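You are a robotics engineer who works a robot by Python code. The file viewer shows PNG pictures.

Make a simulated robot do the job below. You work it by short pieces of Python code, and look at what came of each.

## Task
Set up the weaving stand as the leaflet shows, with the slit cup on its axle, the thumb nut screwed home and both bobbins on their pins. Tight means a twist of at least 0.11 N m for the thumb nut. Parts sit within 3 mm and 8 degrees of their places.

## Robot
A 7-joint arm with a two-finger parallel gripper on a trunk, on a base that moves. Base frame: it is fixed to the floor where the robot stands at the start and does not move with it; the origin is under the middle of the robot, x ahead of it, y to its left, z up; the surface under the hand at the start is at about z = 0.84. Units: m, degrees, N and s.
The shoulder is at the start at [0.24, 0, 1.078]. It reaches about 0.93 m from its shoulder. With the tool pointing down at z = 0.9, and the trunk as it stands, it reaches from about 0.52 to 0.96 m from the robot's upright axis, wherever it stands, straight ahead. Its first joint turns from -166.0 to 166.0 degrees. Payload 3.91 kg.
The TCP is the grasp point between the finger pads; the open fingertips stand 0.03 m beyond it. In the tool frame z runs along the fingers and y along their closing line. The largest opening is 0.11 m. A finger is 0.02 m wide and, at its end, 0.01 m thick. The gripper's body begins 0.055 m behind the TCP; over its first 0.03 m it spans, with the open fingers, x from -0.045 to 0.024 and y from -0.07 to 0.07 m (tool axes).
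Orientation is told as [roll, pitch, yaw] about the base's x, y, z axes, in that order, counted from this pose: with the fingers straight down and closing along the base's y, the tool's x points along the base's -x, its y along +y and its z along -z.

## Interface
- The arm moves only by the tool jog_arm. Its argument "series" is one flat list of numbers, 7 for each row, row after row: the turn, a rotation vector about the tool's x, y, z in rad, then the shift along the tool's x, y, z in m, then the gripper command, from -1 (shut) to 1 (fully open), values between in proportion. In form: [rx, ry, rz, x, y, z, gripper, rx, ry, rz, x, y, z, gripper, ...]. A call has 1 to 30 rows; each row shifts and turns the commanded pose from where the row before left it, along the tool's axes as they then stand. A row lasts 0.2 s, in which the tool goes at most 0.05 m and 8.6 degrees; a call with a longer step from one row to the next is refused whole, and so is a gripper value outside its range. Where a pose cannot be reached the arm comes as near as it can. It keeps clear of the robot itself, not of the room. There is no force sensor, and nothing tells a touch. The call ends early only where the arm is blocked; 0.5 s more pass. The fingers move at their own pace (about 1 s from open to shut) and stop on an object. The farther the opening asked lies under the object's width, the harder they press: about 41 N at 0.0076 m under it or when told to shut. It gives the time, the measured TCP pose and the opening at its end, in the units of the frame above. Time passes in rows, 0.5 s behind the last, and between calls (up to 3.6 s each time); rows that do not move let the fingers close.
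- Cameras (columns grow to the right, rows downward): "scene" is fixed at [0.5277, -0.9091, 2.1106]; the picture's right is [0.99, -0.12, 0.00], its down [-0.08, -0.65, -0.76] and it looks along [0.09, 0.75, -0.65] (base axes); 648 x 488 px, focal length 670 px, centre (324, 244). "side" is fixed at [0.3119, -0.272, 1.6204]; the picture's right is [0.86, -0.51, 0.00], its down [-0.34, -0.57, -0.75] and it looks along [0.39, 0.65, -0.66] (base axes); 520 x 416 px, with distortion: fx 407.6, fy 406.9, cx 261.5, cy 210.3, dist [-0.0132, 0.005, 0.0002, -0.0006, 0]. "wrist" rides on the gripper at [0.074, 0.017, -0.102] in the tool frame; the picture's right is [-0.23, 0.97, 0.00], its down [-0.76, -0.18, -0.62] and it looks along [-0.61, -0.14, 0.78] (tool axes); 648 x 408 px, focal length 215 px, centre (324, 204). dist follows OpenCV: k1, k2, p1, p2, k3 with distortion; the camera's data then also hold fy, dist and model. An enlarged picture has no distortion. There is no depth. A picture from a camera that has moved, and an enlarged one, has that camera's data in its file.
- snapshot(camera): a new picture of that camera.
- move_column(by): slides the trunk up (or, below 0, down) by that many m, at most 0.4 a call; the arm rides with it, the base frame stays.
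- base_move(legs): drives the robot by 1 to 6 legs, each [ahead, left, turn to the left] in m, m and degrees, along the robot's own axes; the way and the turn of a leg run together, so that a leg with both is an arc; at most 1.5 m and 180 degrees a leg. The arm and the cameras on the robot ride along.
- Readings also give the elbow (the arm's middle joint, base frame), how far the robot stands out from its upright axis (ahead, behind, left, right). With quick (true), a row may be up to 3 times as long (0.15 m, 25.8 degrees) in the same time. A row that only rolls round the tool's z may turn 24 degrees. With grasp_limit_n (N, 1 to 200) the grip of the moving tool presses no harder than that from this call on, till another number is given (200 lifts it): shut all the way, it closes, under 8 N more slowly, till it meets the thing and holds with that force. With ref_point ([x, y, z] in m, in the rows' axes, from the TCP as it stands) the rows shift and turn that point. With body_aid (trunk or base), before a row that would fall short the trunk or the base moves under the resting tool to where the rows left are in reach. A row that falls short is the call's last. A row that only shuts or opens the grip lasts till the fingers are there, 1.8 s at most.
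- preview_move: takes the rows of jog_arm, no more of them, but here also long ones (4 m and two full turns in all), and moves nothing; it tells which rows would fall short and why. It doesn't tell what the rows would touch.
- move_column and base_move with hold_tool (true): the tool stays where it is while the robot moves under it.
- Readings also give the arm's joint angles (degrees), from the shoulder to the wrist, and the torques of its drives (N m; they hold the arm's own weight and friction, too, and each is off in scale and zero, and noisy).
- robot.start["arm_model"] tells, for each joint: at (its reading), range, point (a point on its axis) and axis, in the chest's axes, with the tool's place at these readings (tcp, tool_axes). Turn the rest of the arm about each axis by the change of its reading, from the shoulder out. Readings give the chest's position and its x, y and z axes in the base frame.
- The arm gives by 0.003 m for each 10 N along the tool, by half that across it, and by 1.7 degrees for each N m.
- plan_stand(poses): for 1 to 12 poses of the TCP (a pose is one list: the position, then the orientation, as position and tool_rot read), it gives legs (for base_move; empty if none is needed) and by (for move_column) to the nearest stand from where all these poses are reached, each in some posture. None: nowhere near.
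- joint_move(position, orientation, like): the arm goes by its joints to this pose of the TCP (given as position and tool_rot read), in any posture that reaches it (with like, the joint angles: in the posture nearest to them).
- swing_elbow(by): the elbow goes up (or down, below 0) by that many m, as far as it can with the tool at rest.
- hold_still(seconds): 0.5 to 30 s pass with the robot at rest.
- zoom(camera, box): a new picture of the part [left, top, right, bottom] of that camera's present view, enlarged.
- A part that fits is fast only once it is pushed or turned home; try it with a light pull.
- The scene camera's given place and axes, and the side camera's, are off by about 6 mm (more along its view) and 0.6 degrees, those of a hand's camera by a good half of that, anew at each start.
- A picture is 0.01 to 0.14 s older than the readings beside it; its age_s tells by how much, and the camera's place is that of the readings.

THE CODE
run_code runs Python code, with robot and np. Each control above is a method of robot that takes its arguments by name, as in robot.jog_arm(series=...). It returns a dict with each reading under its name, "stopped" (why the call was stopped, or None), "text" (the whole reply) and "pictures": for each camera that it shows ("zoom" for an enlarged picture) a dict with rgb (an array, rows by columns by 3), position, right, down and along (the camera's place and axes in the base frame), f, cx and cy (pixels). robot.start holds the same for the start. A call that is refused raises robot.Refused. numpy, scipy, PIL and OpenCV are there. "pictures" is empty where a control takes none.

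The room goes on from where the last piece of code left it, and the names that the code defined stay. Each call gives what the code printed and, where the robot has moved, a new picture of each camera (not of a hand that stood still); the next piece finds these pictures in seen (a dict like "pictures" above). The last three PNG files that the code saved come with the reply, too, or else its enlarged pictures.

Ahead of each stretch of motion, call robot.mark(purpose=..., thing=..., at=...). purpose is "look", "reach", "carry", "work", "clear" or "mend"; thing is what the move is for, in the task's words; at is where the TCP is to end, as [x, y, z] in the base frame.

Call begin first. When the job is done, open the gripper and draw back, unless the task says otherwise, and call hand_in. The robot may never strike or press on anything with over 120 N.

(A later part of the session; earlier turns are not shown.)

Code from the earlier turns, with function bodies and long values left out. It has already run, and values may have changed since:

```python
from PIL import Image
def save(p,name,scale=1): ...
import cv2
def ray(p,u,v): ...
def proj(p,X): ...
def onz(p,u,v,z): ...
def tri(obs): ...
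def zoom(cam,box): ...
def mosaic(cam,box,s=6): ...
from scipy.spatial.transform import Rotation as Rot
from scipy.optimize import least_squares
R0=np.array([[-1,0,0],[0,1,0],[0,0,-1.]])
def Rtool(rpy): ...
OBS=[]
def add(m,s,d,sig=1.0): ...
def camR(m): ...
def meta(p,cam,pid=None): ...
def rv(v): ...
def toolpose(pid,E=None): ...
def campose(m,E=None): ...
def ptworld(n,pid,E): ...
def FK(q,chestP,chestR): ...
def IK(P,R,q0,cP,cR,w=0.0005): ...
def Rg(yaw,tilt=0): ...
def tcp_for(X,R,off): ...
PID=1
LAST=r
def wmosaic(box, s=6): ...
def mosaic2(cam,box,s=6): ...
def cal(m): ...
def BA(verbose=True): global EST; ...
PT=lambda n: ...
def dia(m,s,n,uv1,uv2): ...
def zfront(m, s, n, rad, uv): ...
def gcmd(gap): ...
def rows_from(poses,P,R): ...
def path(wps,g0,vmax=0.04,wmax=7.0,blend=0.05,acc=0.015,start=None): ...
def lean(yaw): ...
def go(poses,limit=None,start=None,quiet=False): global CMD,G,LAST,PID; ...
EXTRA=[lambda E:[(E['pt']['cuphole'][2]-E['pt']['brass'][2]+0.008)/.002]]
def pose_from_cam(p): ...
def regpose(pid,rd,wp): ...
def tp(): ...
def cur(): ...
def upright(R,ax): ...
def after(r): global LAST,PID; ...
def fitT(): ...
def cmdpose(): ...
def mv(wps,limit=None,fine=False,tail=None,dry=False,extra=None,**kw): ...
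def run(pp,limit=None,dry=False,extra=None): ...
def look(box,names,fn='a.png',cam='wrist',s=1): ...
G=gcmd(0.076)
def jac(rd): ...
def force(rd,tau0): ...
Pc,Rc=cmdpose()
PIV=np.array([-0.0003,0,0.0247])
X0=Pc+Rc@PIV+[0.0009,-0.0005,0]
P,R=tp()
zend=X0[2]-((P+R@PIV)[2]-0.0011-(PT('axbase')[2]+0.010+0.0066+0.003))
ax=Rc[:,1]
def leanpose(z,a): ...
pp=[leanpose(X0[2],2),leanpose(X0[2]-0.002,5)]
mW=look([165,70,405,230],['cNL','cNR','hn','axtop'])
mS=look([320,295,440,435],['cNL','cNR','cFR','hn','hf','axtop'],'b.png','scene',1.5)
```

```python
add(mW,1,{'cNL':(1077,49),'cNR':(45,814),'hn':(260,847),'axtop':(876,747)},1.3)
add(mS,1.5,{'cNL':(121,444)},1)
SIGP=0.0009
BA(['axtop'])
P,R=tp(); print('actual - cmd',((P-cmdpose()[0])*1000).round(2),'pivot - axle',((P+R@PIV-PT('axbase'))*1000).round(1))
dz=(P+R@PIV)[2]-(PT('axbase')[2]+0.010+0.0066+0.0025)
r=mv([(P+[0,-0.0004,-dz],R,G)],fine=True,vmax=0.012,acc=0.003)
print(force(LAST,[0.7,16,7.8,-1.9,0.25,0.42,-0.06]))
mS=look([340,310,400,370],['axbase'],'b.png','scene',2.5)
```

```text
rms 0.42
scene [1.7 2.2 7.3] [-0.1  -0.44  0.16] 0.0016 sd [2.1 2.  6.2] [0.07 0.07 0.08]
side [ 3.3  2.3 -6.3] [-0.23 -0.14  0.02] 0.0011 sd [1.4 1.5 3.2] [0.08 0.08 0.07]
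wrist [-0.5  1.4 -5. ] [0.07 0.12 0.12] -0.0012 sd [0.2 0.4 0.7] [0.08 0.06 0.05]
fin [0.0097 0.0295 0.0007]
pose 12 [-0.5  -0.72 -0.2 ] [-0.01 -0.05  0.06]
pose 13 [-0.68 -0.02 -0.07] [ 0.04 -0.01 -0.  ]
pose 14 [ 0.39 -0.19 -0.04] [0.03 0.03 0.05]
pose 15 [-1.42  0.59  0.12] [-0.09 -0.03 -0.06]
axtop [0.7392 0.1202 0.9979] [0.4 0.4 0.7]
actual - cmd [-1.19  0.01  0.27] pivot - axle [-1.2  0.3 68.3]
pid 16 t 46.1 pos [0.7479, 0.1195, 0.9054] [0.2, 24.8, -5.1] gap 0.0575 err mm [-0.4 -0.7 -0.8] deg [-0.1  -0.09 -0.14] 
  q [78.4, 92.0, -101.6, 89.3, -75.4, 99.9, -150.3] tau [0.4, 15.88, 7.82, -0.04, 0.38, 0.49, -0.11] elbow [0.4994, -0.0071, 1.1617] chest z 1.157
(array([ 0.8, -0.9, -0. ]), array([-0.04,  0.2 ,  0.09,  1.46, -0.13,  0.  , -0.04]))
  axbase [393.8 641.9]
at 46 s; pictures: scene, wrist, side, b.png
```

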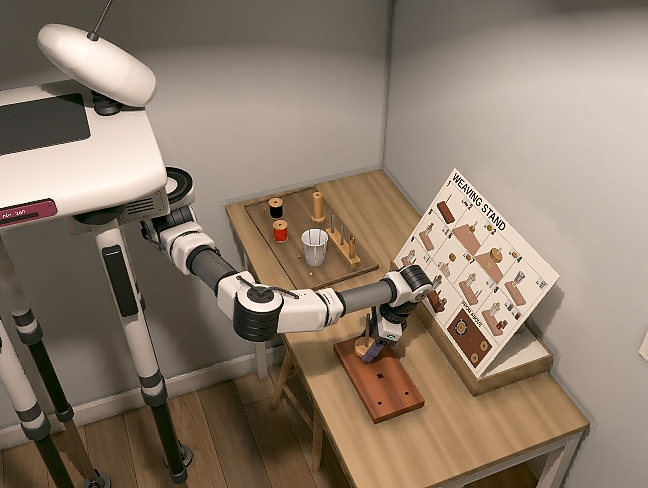

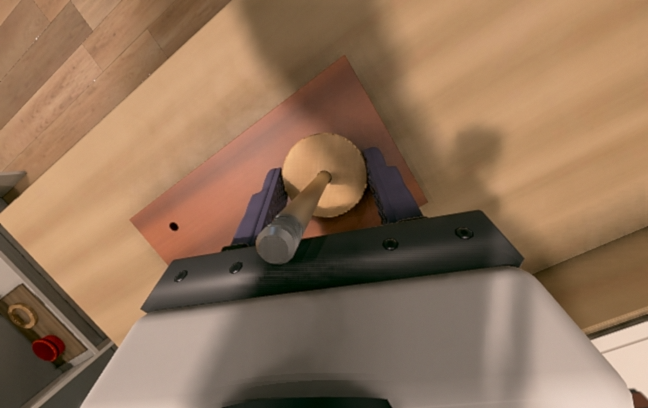

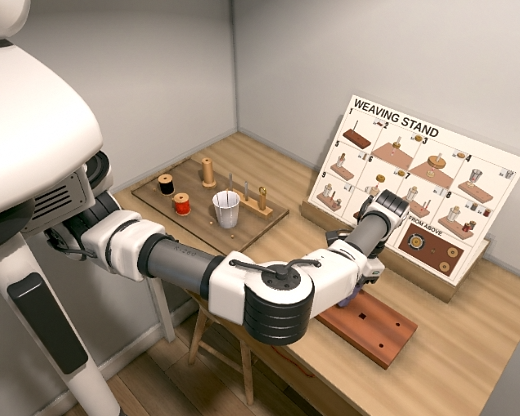

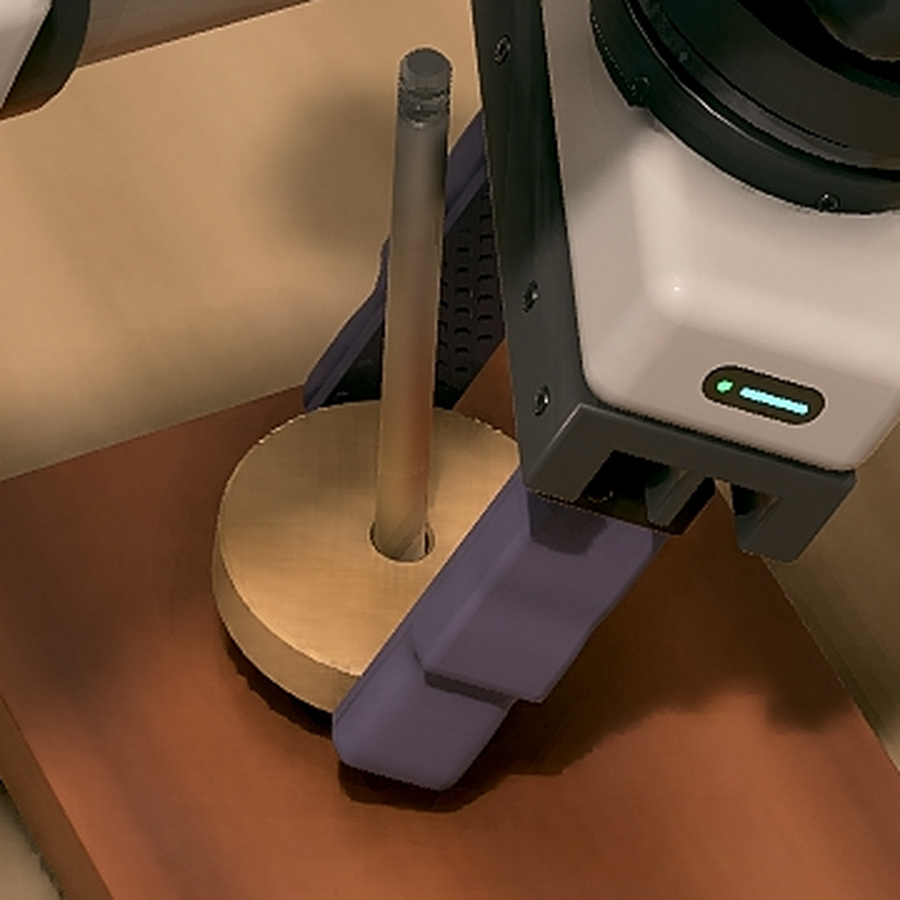

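```python
P,R=cmdpose()
robot.mark(purpose='clear',thing='wooden disc',at=[float(x) for x in P+[0,0,0.14]])
r=mv([],tail=[gcmd(0.092)])
Rc_=Rg(10,0); C=PT('cup'); Pcup=tcp_for(C,Rc_,[0,0,0.015])
robot.mark(purpose='reach',thing='slit cup',at=[float(x) for x in Pcup])
r=mv([(P+[0,0,0.165],R,G),(Pcup+[0,0,0.10],Rc_,G),(Pcup+[0,0,0.03],Rc_,G,0.025)],blend=[0.04,0.05])
mW=look([220,50,440,260],['cup','cuphole','nut','pegb','pegc'])
mS=look([340,300,400,370],['axbase'],'b.png','scene',2.5)
```

```text
pid 17 t 46.9 pos [0.7479, 0.1194, 0.9054] [0.2, 24.8, -5.1] gap 0.0926 err mm [-0.4 -0.6 -0.8] deg [-0.1  -0.07 -0.12] 
  q [78.4, 92.0, -101.6, 89.2, -75.3, 99.9, -150.3] tau [0.53, 16.17, 7.88, -0.16, 0.32, 0.44, -0.03] elbow [0.4994, -0.0071, 1.1617] chest z 1.157
pid 18 t 51.1 pos [0.654, 0.4849, 0.9728] [0.1, 0.1, 9.8] gap 0.0926 err mm [-1.   2.3 -2.8] deg [-0.08  0.18 -0.21] 
  q [49.5, 105.6, -94.8, 126.0, -79.8, 77.0, -100.8] tau [1.34, 12.28, 7.34, -1.49, 0.09, 0.12, -0.04] elbow [0.6126, 0.131, 1.2513] chest z 1.1591
  cup [609.5 682.4]
  cuphole [614.8 466.1]
  nut [1117.4  603.3]
  pegb [677.9 183.1]
  pegc [225.6 392.8]
  axbase [393.8 791.9]
at 51 s; pictures: scene, wrist, side, a.png, b.png
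```

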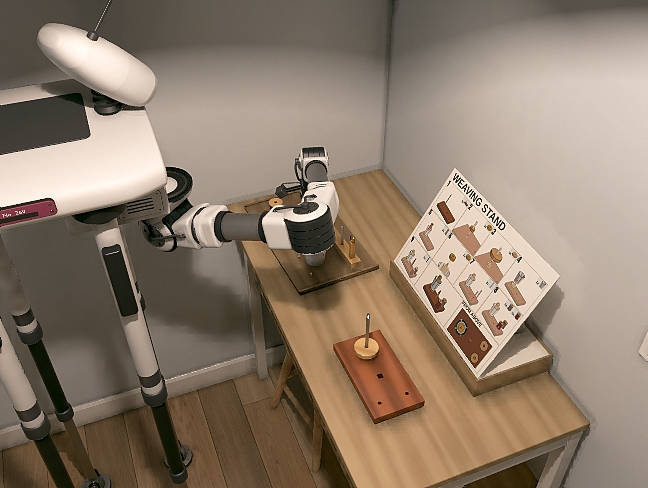

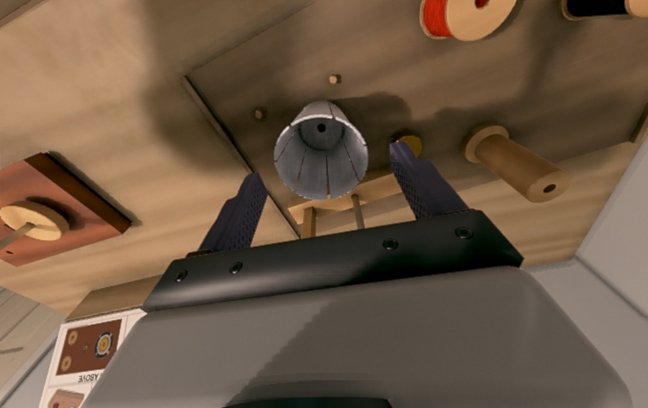

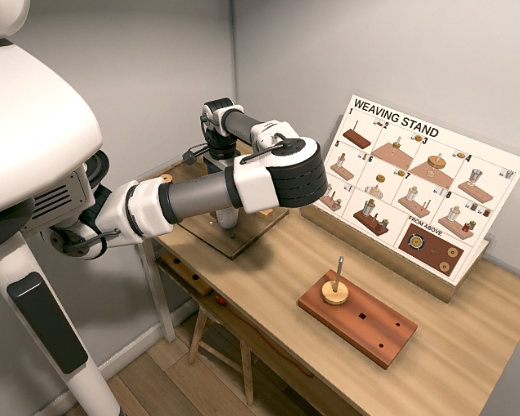

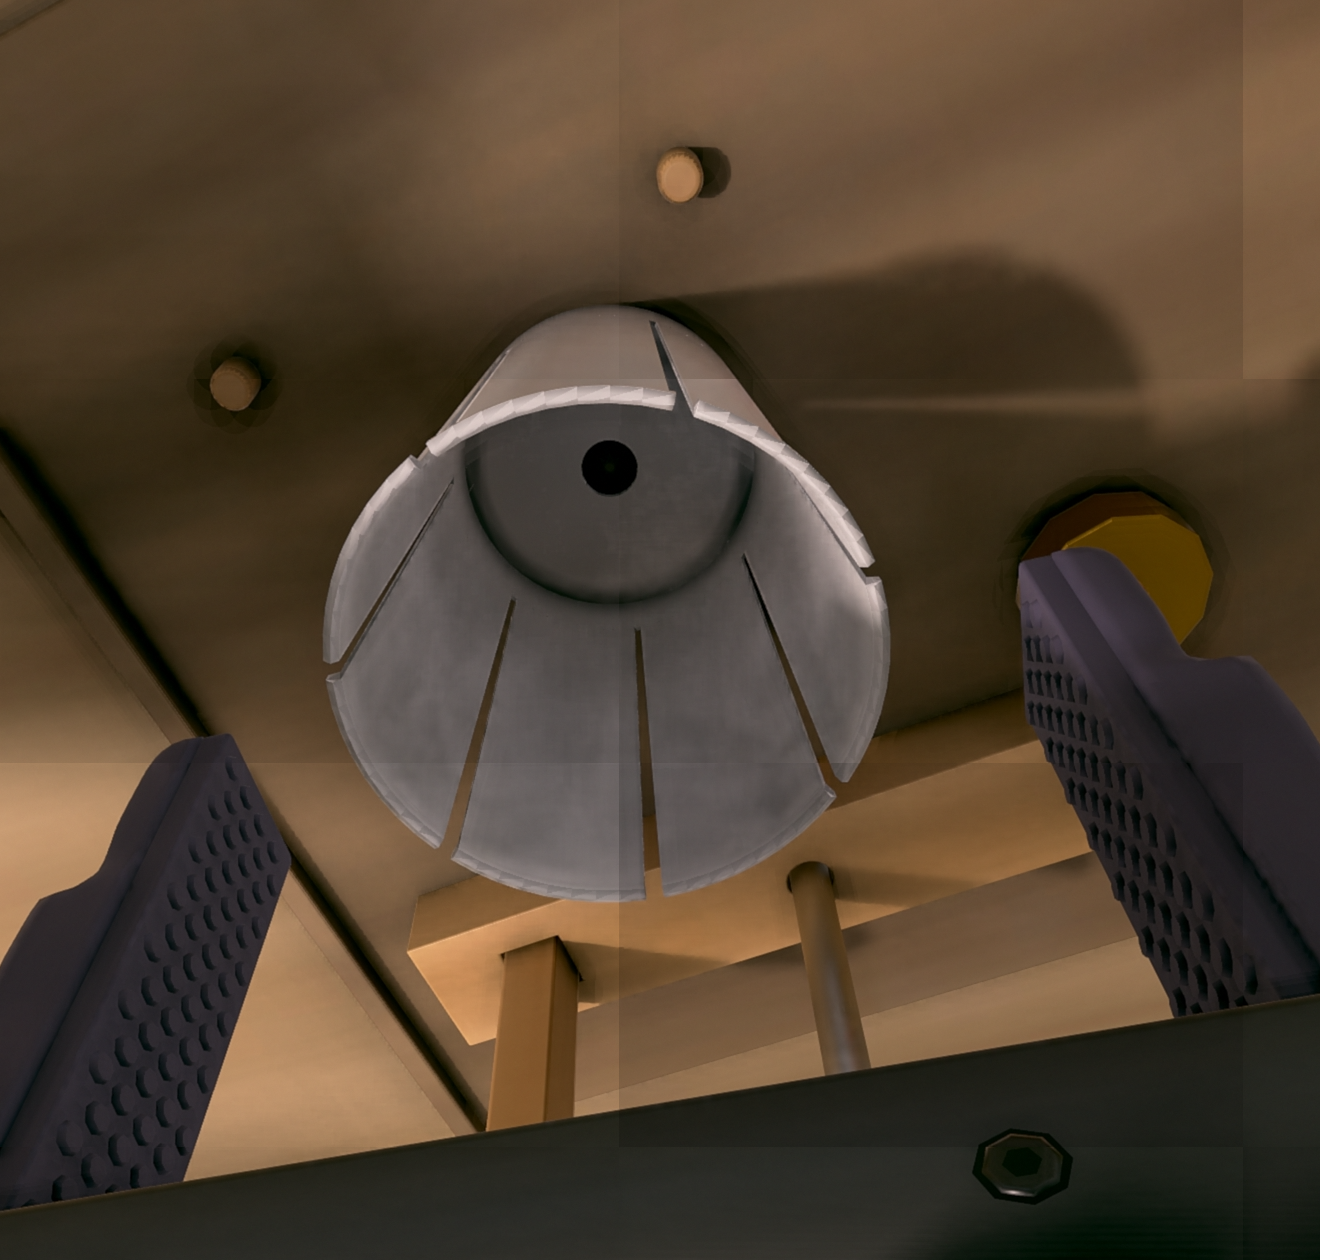

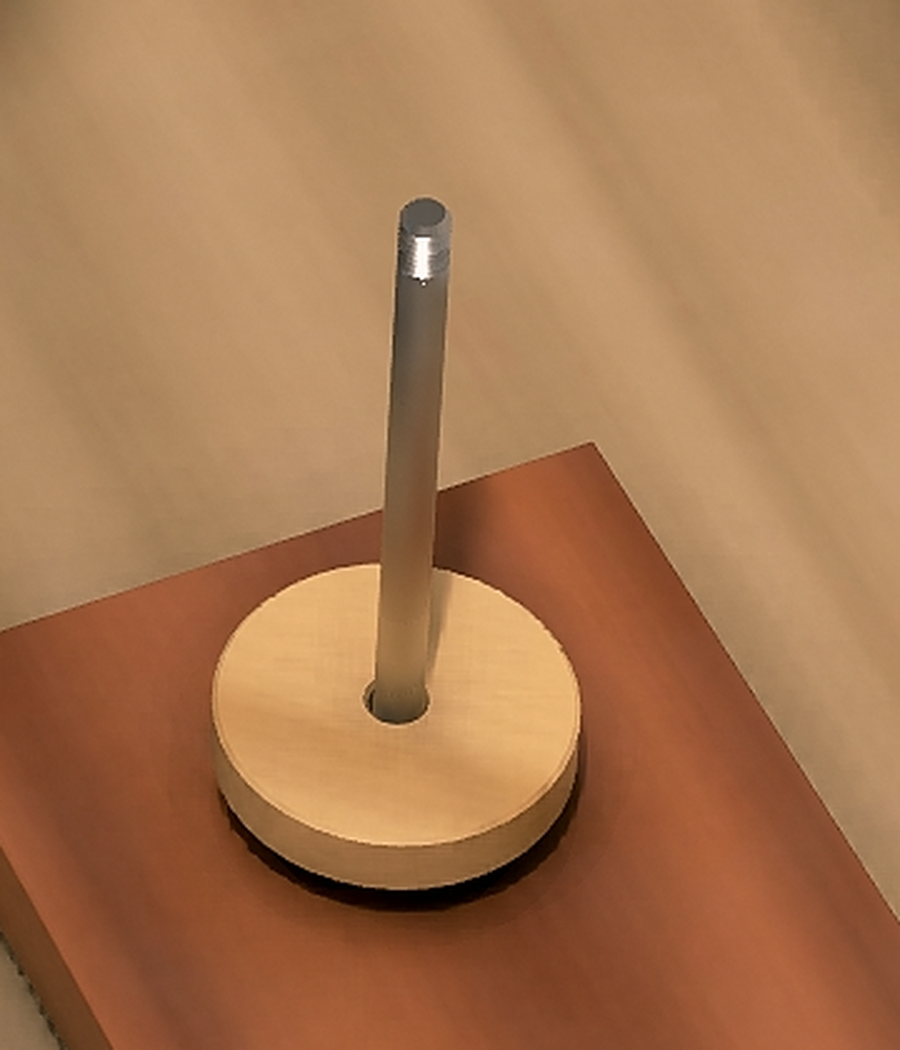

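```python
add(mW,1,{'cuphole':(609.5,467.5),'pegb':(679,178),'pegc':(233,386),'holdB':(408,950),'holdC':(470,1045)},1.8)
mW2=look([500,160,600,215],['sleeve'],'a.png')
add(meta(seen['wrist'],'wrist',PID),1,{'sleeve':(549.5,188.7),'cNL':(41,153)},0.6)
EXTRA=EXTRA[1:]
BA(['cup','cuphole'])
slits=[(686,400),(421,453),(332,670),(447,855),(654,897),(840,790),(874,573)]
for z in (0.928,0.930,0.932):
    X=np.array([onz(cal(mW),u,v,z) for u,v in slits]); s_=least_squares(lambda c:np.linalg.norm(X[:,:2]-c[:2],axis=1)-c[2],[.655,.48,.036]); print(z,s_.x.round(4),np.degrees(np.arctan2(X[:,1]-s_.x[1],X[:,0]-s_.x[0])).round(0))
print('disc top',zfront(mS,2.5,'axbase',0.029,(392,846)),zfront(mS,2.5,'axbase',0.029,(392,890)))
```

```text
sleeve [293.4 177.6]
rms 0.74
  big wrist 1 axbase [ 2.3 -0.9]
  big wrist 18 holdB [ 0.9 -2.3]
  big wrist 18 holdC [ 1.2 -2.7]
  big wrist 18 cNL [-6.6  5.3]
scene [ 2.7  2.1 -3.8] [-0.1  -0.46  0.21] 0.0032 sd [2.1 2.1 6.2] [0.07 0.07 0.08]
side [ 1.4  0.7 -9.9] [-0.31 -0.04  0.12] 0.0004 sd [1.4 1.5 3.2] [0.08 0.07 0.07]
wrist [ 0.1  2.  -5.7] [ 0.2  -0.06  0.07] 0.0011 sd [0.2 0.4 0.7] [0.08 0.06 0.05]
fin [0.0097 0.0291 0.0008]
pose 13 [-0.39  0.23 -0.9 ] [ 0.09 -0.04  0.02]
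pose 14 [ 0.65 -0.09 -0.94] [ 0.13 -0.    0.07]
pose 15 [-1.16  0.62 -1.  ] [ 0.03 -0.11 -0.07]
pose 18 [0.13 1.09 3.56] [-0.97  0.22 -0.16]
cup [0.6548 0.4825 0.9298] [0.7 1.9 1.8]
cuphole [0.6541 0.4807 0.8547] [0.4 0.4 1.1]
0.928 [0.6573 0.4818 0.0369] [ 162. -147.  -95.  -43.    7.   59.  111.]
0.93 [0.6562 0.4819 0.0365] [ 162. -147.  -95.  -43.    7.   59.  111.]
0.932 [0.6552 0.482  0.036 ] [ 162. -147.  -95.  -43.    7.   59.  111.]
disc top 0.8844441615224539 0.8738521716979064
at 51 s; pictures: a.png
```

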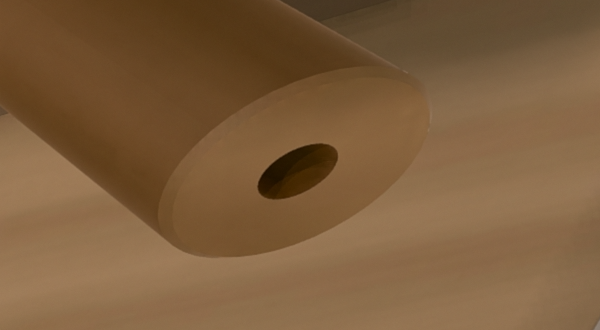

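```python
OBS[:]=[o for o in OBS if not (o[0]['pid']==18 and o[1] in ('cNL','sleeve'))]
add(mW2,1,{'sleeve':(298,171)},2)
BA(['cup','cuphole','axtop'])
for z in (0.928,0.930,0.932):
    X=np.array([onz(cal(mW),u,v,z) for u,v in slits]); s_=least_squares(lambda c:np.linalg.norm(X[:,:2]-c[:2],axis=1)-c[2],[.655,.48,.036]); print(z,s_.x.round(4),np.degrees(np.arctan2(X[:,1]-s_.x[1],X[:,0]-s_.x[0])).round(0))
print('disc top',zfront(mS,2.5,'axbase',0.029,(392,846)),zfront(mS,2.5,'axbase',0.029,(392,890)))
print(((tp()[0]-cmdpose()[0])*1000).round(1))
```

```text
rms 0.42
scene [1.4 1.9 6.8] [-0.11 -0.43  0.15] 0.0016 sd [2.1 2.  6.2] [0.07 0.07 0.08]
side [ 3.   2.3 -6.5] [-0.23 -0.12  0.01] 0.0012 sd [1.4 1.5 3.2] [0.08 0.07 0.07]
wrist [-0.5  1.4 -5. ] [0.07 0.11 0.12] -0.0009 sd [0.2 0.4 0.7] [0.08 0.06 0.05]
fin [0.0097 0.0295 0.0007]
pose 13 [-0.71  0.02 -0.09] [ 0.04 -0.01 -0.  ]
pose 14 [ 0.36 -0.15 -0.06] [0.03 0.03 0.05]
pose 15 [-1.42  0.62  0.08] [-0.09 -0.03 -0.05]
pose 18 [ 0.55 -0.56  0.53] [-0.02  0.02 -0.01]
axtop [0.7392 0.1202 0.9978] [0.4 0.4 0.7]
cup [0.6549 0.4821 0.9295] [0.7 1.9 1.8]
cuphole [0.6543 0.4812 0.8531] [0.5 0.4 1.1]
0.928 [0.6562 0.4812 0.0361] [ 162. -147.  -96.  -43.    7.   59.  111.]
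0.93 [0.6551 0.4813 0.0357] [ 162. -147.  -96.  -43.    7.   59.  111.]
0.932 [0.6541 0.4814 0.0352] [ 162. -147.  -96.  -43.    7.   59.  111.]
disc top 0.8864763847546677 0.8759433071315237
[-0.4  1.5 -2. ]
at 51 s; pictures: none, as the robot has not moved
```

```python
C=np.array([0.6544,0.4813,0.9312]); Rc_=Rg(21,0); Pcup=tcp_for(C,Rc_,[0,0,0.015])
r=mv([(Pcup,Rc_,G)],limit=8,fine=True,tail=[gcmd(0.066)],vmax=0.012,acc=0.005)
mW=look([240,60,420,260],['cuphole','pegb','pegc'])
```

```text
pid 19 t 54.7 pos [0.6553, 0.4823, 0.9493] [0.0, -0.2, 21.1] gap 0.0698 err mm [1.  1.5 0.9] deg [-0.23 -0.07 -0.22] 
  q [49.2, 103.4, -97.7, 126.4, -83.7, 75.9, -111.2] tau [0.55, 11.84, 7.73, -0.51, 0.05, -0.02, 0.05] elbow [0.6171, 0.1333, 1.2376] chest z 1.1591
  cuphole [506.2 444.2]
  pegb [647.9 153.1]
  pegc [101.7 273.5]
at 55 s; pictures: scene, wrist, side, a.png
```

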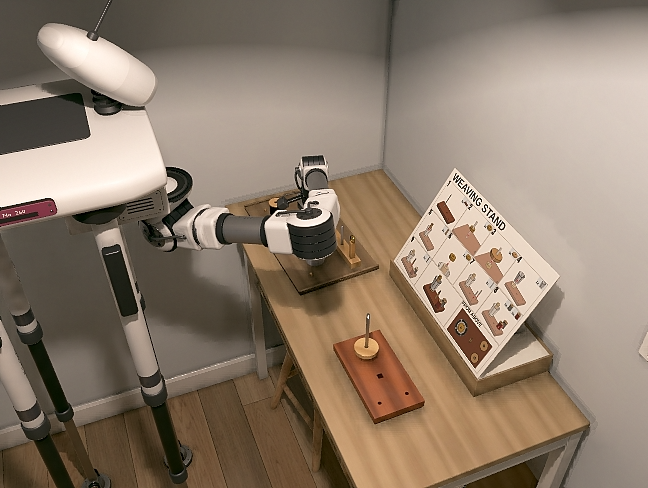

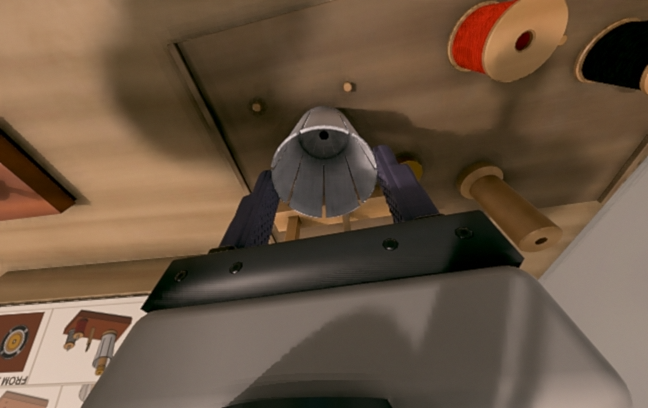

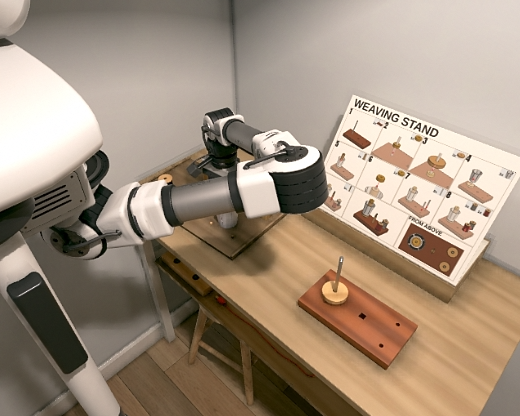

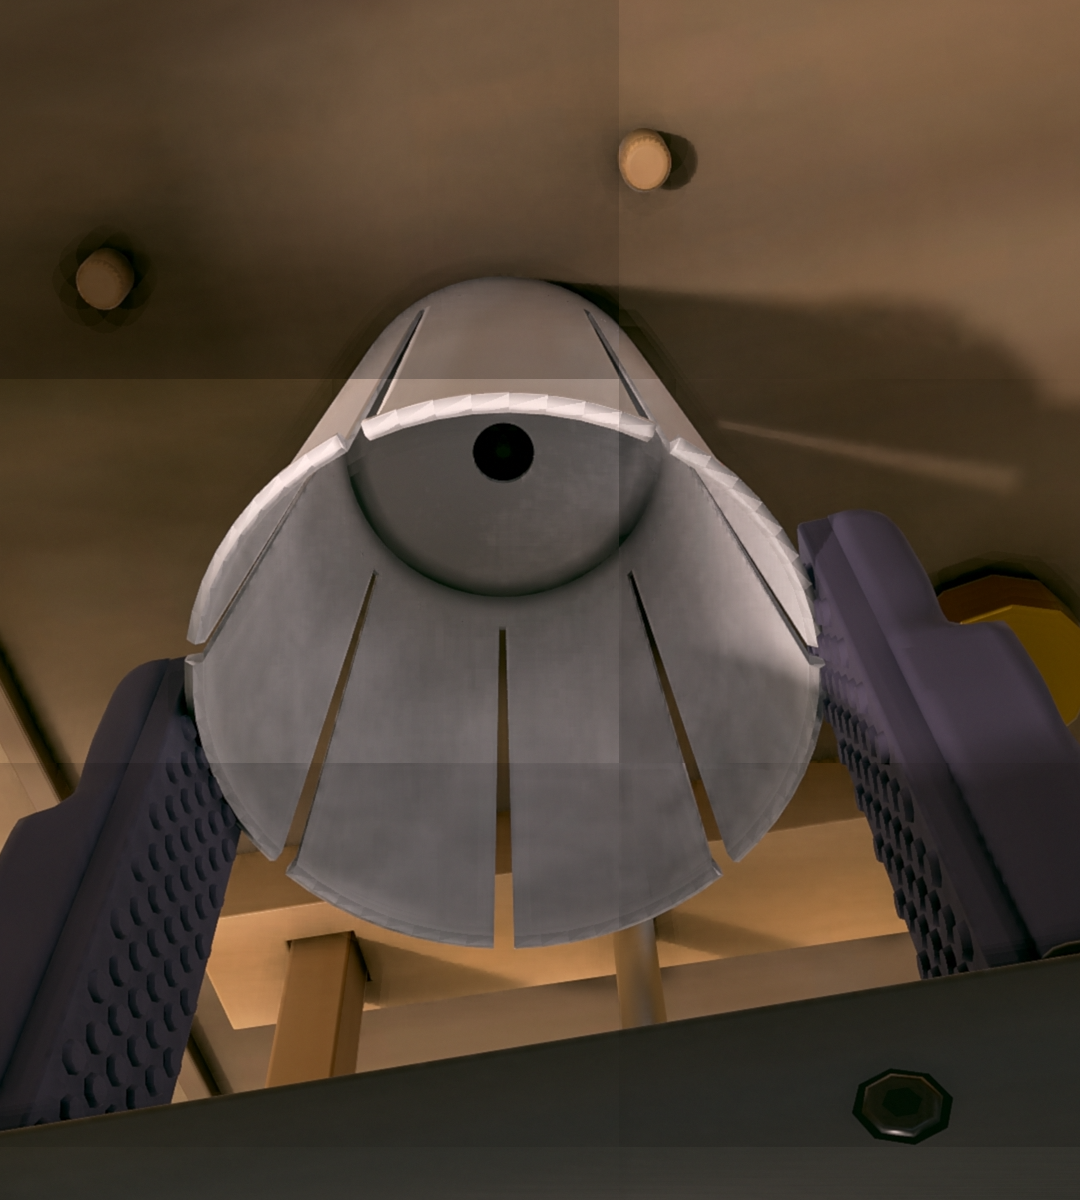

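```python
add(mW,1,{'pegb':(644,163),'pegc':(103,281),'cuphole':(503.5,452)},1.8)
BA(['cuphole'])
P,R=tp(); Tax=R.T@np.array([0,0,1.]); H=PT('cuphole'); Tbot=R.T@(np.array([H[0],H[1],0.8478])-P); Thole=R.T@(H-P); print(Tbot.round(4),Thole.round(4),Tax.round(4))
Rp=upright(Rg(-5,0),Tax); Ph=tcp_for(PT('axtop')+[0,0,0.010],Rp,Tbot)
robot.mark(purpose='carry',thing='slit cup',at=[float(x) for x in tcp_for(PT('axbase')+[0,0,0.022],Rp,Tbot)])
r=mv([(P+[0,0,0.18],R,G),(Ph+[0,0,0.025],Rp,G),(Ph,Rp,G,0.012)],blend=[0.07,0.025],acc=0.01,vmax=0.035)
mW=look([215,10,420,230],['cNL','cNR','cFL','hn','sq1','axtop'])
mS=look([340,275,400,350],['axtop'],'b.png','scene',2.5)
mD=look([310,215,380,300],['axtop'],'c.png','side',2)
```

```text
rms 0.42
scene [1.3 1.8 6.7] [-0.11 -0.42  0.15] 0.0017 sd [2.1 2.  6.2] [0.07 0.07 0.08]
side [ 2.9  2.3 -6.6] [-0.23 -0.11  0.  ] 0.0013 sd [1.4 1.5 3.2] [0.08 0.07 0.07]
wrist [-0.5  1.5 -5.1] [0.07 0.11 0.12] -0.0008 sd [0.2 0.4 0.7] [0.08 0.06 0.05]
fin [0.0097 0.0294 0.0007]
pose 14 [ 0.43 -0.15 -0.07] [0.03 0.02 0.05]
pose 15 [-1.39  0.62  0.08] [-0.09 -0.03 -0.06]
pose 18 [ 0.7  -0.61  0.48] [-0.01  0.01 -0.  ]
pose 19 [-1.03  0.13  0.2 ] [-0.01  0.03  0.01]
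cuphole [0.6544 0.4811 0.8535] [0.4 0.4 1. ]
[0.0007 0.0002 0.1015] [0.0007 0.0002 0.0958] [-0.0027 -0.004  -1.    ]
pid 20 t 59.0 pos [0.7398, 0.1201, 1.1092] [-0.3, -0.4, -4.9] gap 0.0698 err mm [ 0.3 -0.7 -0.8] deg [-0.27 -0.21 -0.15] 
  q [91.9, 101.7, -75.6, 105.8, -75.1, 100.2, -144.0] tau [0.28, 14.13, 7.78, -1.84, -0.06, 0.0, -0.06] elbow [0.4215, -0.0324, 1.2409] chest z 1.1592
  cNL [710.   95.2]
  cNR [ -1.6 709.4]
  cFL [966.4 607.2]
  hn [158.8 726.4]
  sq1 [430.2 658.5]
  axtop [659.  712.2]
  axtop [423.6 589.6]
  axtop [380.9 508.9]
at 59 s; pictures: scene, wrist, side, a.png, b.png, c.png
```

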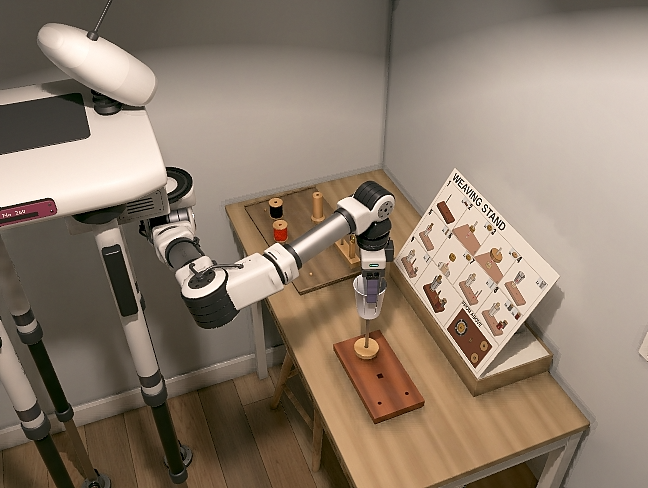

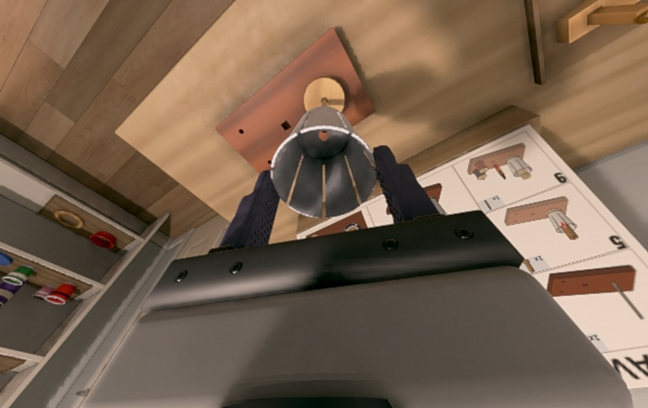

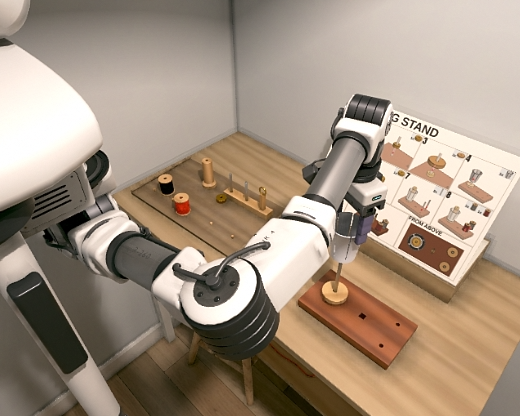

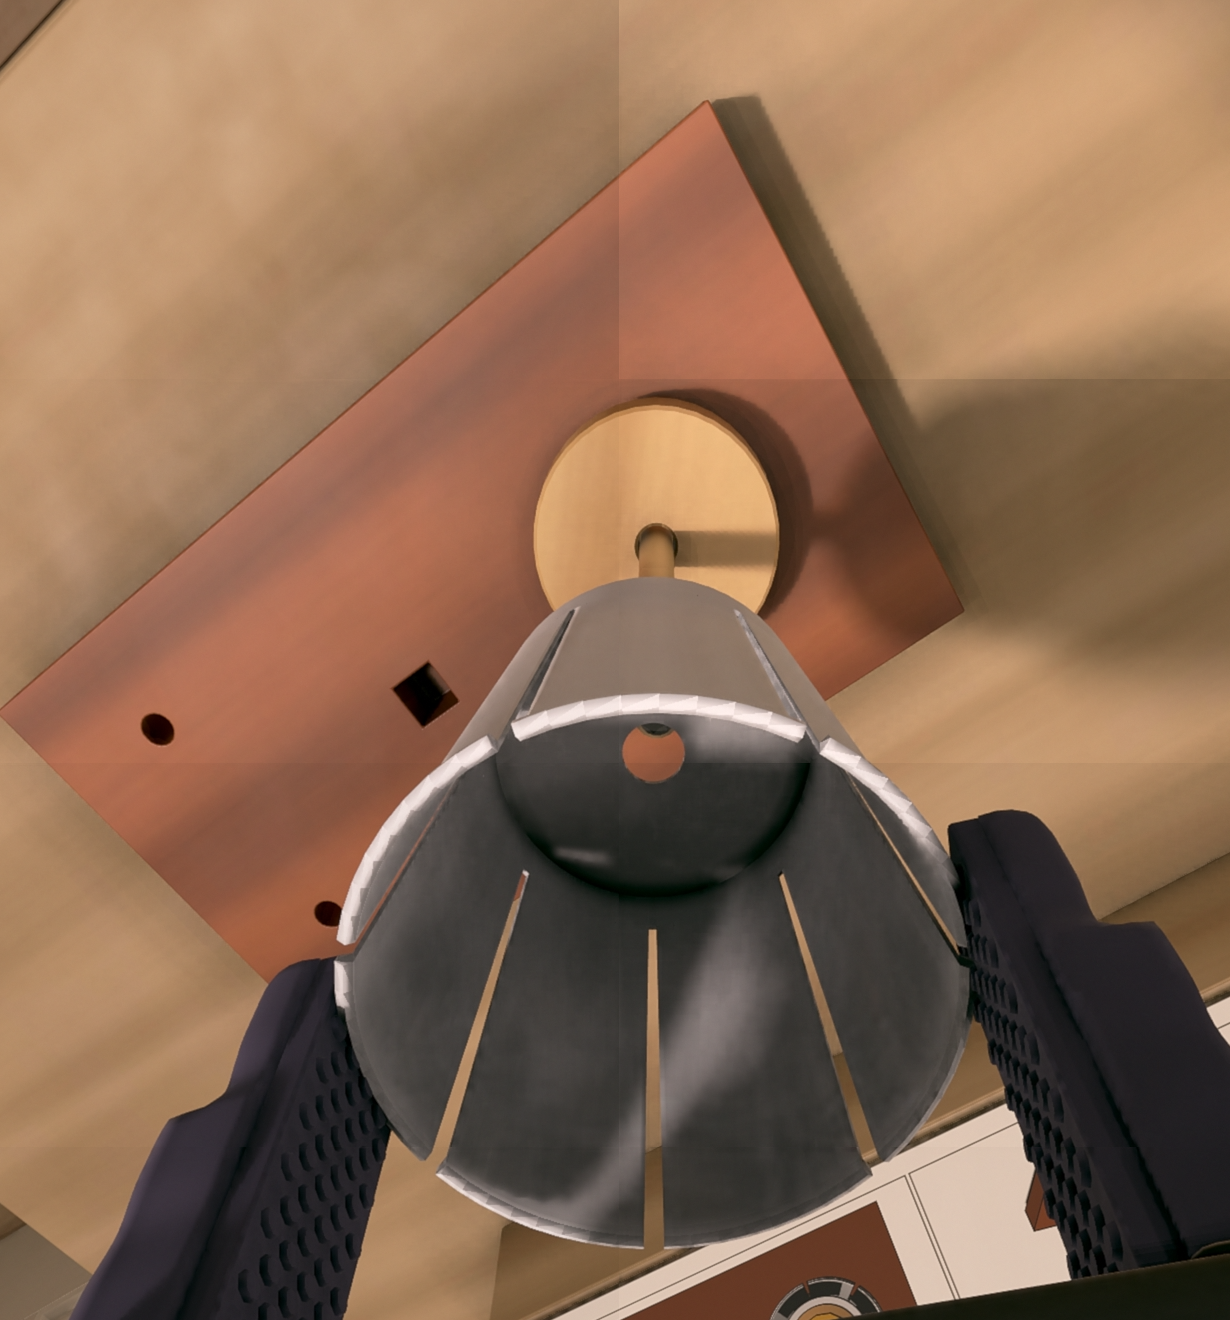

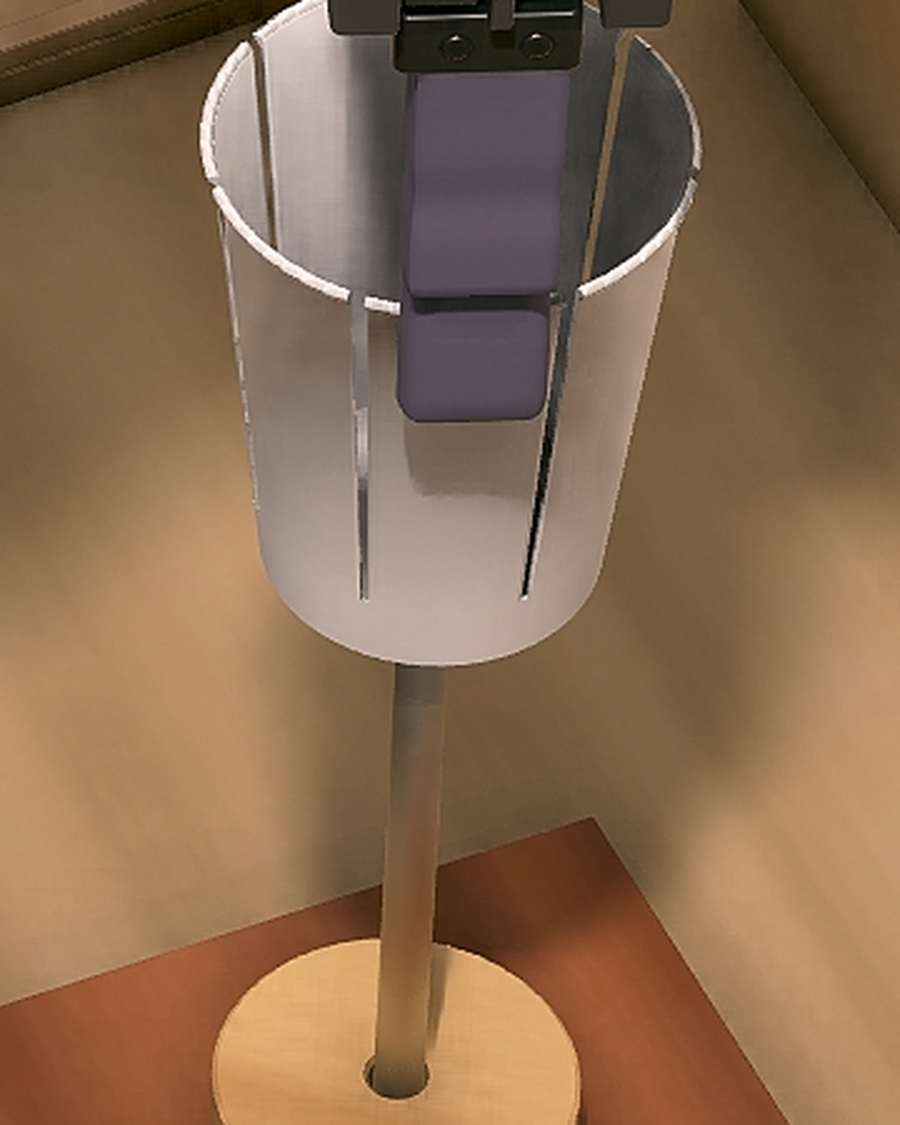

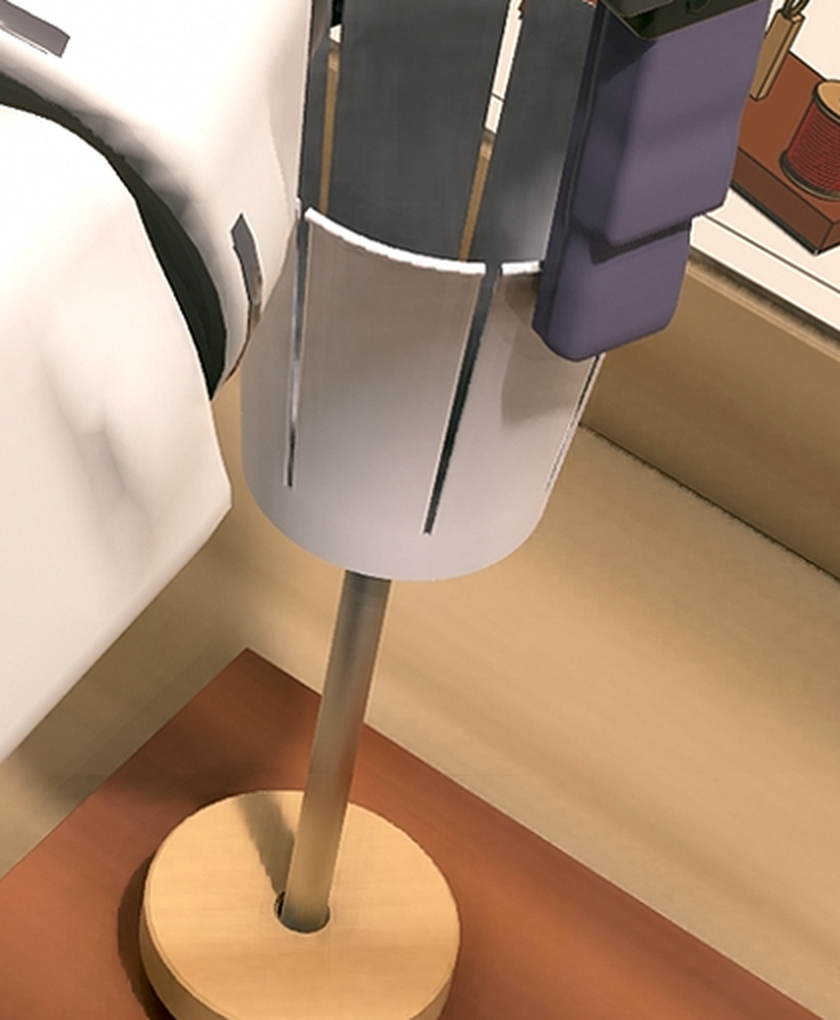

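```python
from scipy.ndimage import map_coordinates, gaussian_filter
def edgepts(m,c,half=70,win=8,n=40,a0=None):
    p=cal(m); im=gaussian_filter(m['img'].astype(float),(1,1,0)); out=[]
    a0=np.arctan2(*(p['position']-c[:3])[[1,0]]) if a0 is None else a0
    for a in a0+np.radians(np.linspace(-half,half,n)):
        f=lambda a:proj(p,c[:3]+c[3]*np.array([np.cos(a),np.sin(a),0])); q=f(a); t=f(a+.01)-f(a-.01); nn=np.array([t[1],-t[0]]); nn/=np.linalg.norm(nn)
        s=np.arange(-win,win+.01,.25); L=q[None]+s[:,None]*nn
        if L.min()<2 or L[:,0].max()>im.shape[1]-2 or L[:,1].max()>im.shape[0]-2: continue
        v=np.stack([map_coordinates(im[...,k],[L[:,1]-.5,L[:,0]-.5],order=1) for k in range(3)],1); g=np.linalg.norm(v[4:]-v[:-4],axis=1); i=g.argmax()
        if g[i]>2: out.append(L[i+2])
    return np.array(out)
def fitcircle(views,c0,prior=None,it=2,draw=None):
    c=np.array(c0,float)
    for k in range(it):
        E=[(cal(m),edgepts(m,c,h,w if k==0 else max(3,w/2))) for m,h,w in views]
        def res(c):
            r=[]
            for p,pts in E:
                a=np.linspace(0,2*np.pi,721); X=c[:3]+c[3]*np.stack([np.cos(a),np.sin(a),0*a],1); d=X-p['position']
                U=np.stack([p['cx']+p['f']*(d@p['right'])/(d@p['along']),p['cy']+p['f']*(d@p['down'])/(d@p['along'])],1)
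                for q in pts:
                    i=min(np.linalg.norm(U-q,axis=1).argmin(),719); t=U[i+1]-U[i]; r.append((t[0]*(q-U[i])[1]-t[1]*(q-U[i])[0])/np.linalg.norm(t))
            if prior: r+=prior(c)
            return np.array(r)
        s=least_squares(res,c,x_scale=.001,loss='soft_l1',f_scale=.5); c=s.x
    print('circle',c.round(4),'med res',np.median(np.abs(s.fun)).round(2),[len(e[1]) for e in E])
    if draw:
        tiles=[]
        for (m,_,_),(p,pts) in zip(views,E):
            im=m['img'].copy()
            for q in pts: cv2.circle(im,(int(q[0]),int(q[1])),1,(0,255,0),-1)
            q=proj(p,c[:3]); cv2.circle(im,(int(q[0]),int(q[1])),2,(255,0,0),-1); h=int(np.abs(pts-q).max()+20)
            tiles.append(np.array(Image.fromarray(im).crop((int(q[0])-h,int(q[1])-h,int(q[0])+h,int(q[1])+h)).resize((500,500),Image.LANCZOS)))
        Image.fromarray(np.hstack(tiles)).save(draw)
    return c
add(mW,1,{'cNL':(708,100),'cFL':(964,610),'hn':(157,729),'sq1':(428,661),'sq2':(458,698),'sq3':(424,727),'sq4':(391,688),'hf':(329,913)},1.3)
BA(False)
P,R=tp(); B=P+R@Tbot; print('by grip: bottom - axle top',((B-PT('axtop'))*1000).round(2))
c=fitcircle([(mW,35,10),(mS,70,8),(mD,60,8)],list(B)+[0.0255],draw='a.png'); print(((c[:3]-PT('axtop'))*1000).round(2))
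print('hole by ray',((onz(cal(mW),653.5,752.5,c[2]+0.0055)-PT('axtop'))*1000).round(2),((onz(cal(mW),653.5,752.5,c[2]+0.002)-PT('axtop'))*1000).round(2))
```

```text
rms 0.42
by grip: bottom - axle top [ 0.29 -0.56  9.28]
circle [0.7398 0.1195 1.009  0.0255] med res 0.21 [40, 40, 40]
[ 0.45 -0.63 11.1 ]
hole by ray [-0.2  -0.44 16.6 ] [ 1.09 -0.86 13.1 ]
at 59 s; pictures: a.png
```

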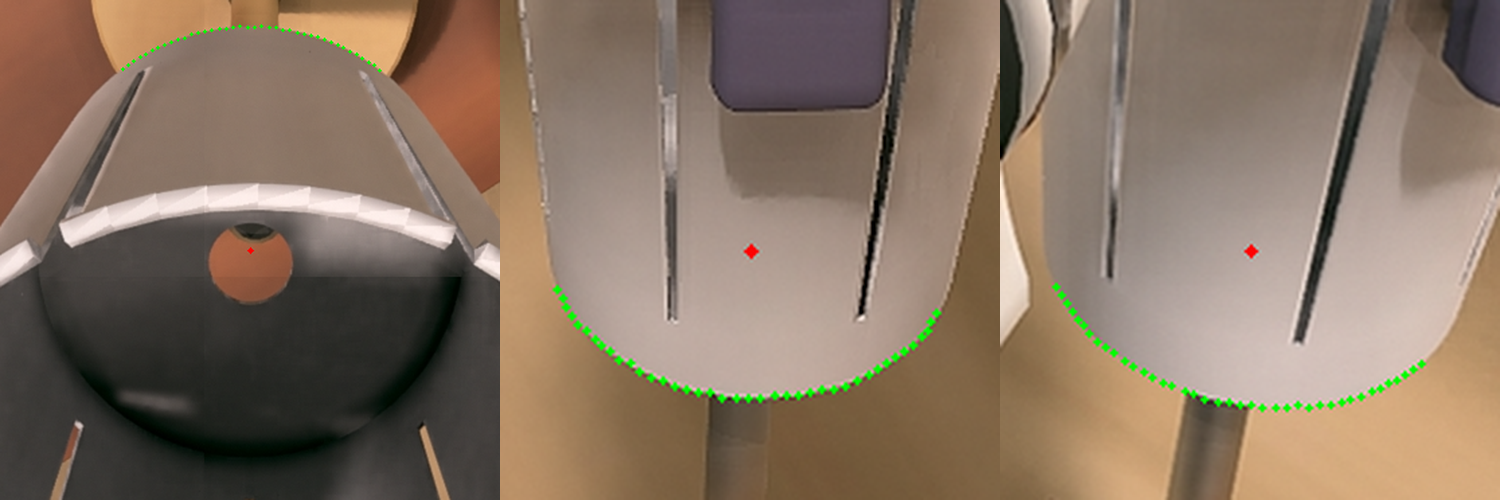

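```python
tau0=LAST['joint torques']
P,R=tp(); d=PT('axtop')-c[:3]
r=mv([(P+[d[0],d[1],-0.006],R,G,0.004),(P+[d[0],d[1],-0.026],R,G,0.005)],fine=True,blend=0.002,acc=0.002)
print(force(LAST,tau0))
mW=look([270,100,378,200],['axtop'],s=1.5)
```

```text
pid 21 t 60.7 pos [0.7383, 0.121, 1.0836] [-0.3, -0.5, -4.9] gap 0.0698 err mm [-1.4 -0.3 -1.2] deg [-0.23 -0.29 -0.04] 
  q [92.5, 99.8, -77.8, 107.9, -77.3, 98.3, -143.3] tau [0.27, 13.73, 8.16, -1.19, -0.02, -0.01, -0.02] elbow [0.4194, -0.0358, 1.2289] chest z 1.1592
(array([ 0.2, -0.3, -0. ]), array([ 0.11, -0.37,  0.36,  0.53, -0.05,  0.  ,  0.04]))
  axtop [490.6 373.2]
at 61 s; pictures: scene, wrist, side, a.png
```

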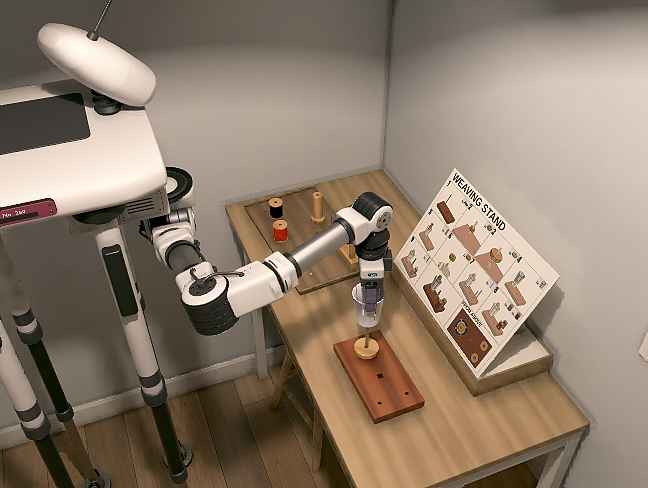

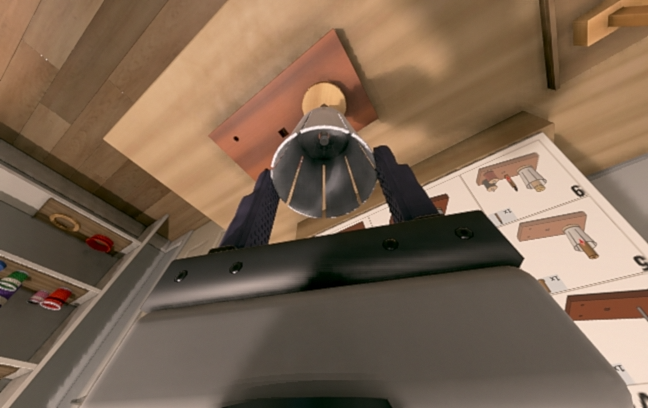

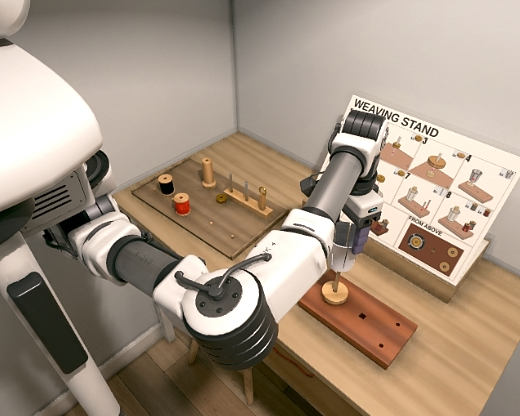

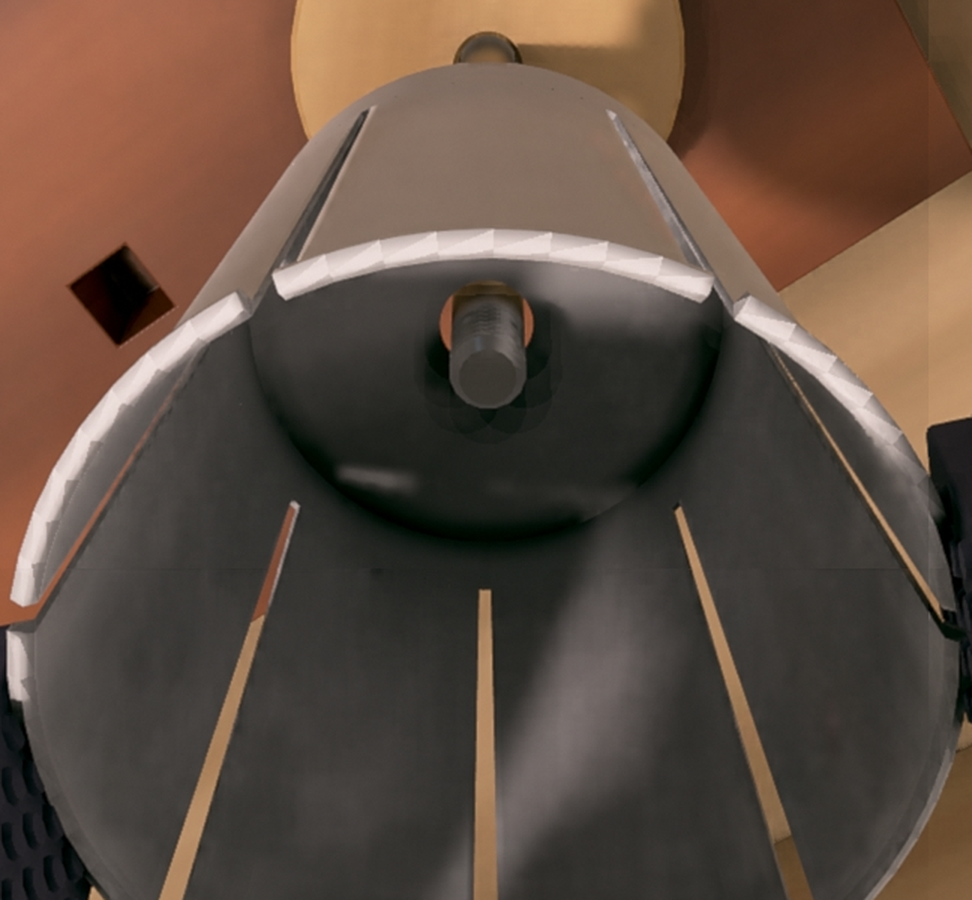

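```python
P,R=tp(); Pe=tcp_for(PT('axbase')+[0,0,0.022+0.0012],R,Tbot); print(((Pe-P)*1000).round(1))
r=mv([(np.array([P[0]+0.0004,P[1],Pe[2]]),R,G)],fine=True,vmax=0.015,acc=0.003)
print(force(LAST,tau0))
mS=look([340,300,400,370],['axtop'],'b.png','scene',2.5)
B=tp()[0]+tp()[1]@Tbot; print(B)
```

```text
[  1.4   0.1 -92.3]
pid 22 t 63.4 pos [0.7398, 0.122, 0.9901] [-0.3, -0.5, -4.9] gap 0.0698 err mm [ 0.   0.4 -1.1] deg [-0.27 -0.1   0.03] 
  q [92.9, 93.4, -86.8, 111.0, -86.2, 91.6, -142.4] tau [0.44, 13.07, 8.17, -0.19, 0.01, -0.07, -0.03] elbow [0.4177, -0.0414, 1.1811] chest z 1.1592
(array([ 0.2, -0.8,  0.6]), array([ 0.47, -0.75,  0.6 ,  1.36, -0.11, -0.01,  0.03]))
  axtop [423.7 214.6]
[0.73925567 0.12074237 0.88832973]
at 63 s; pictures: scene, wrist, side, b.png
```

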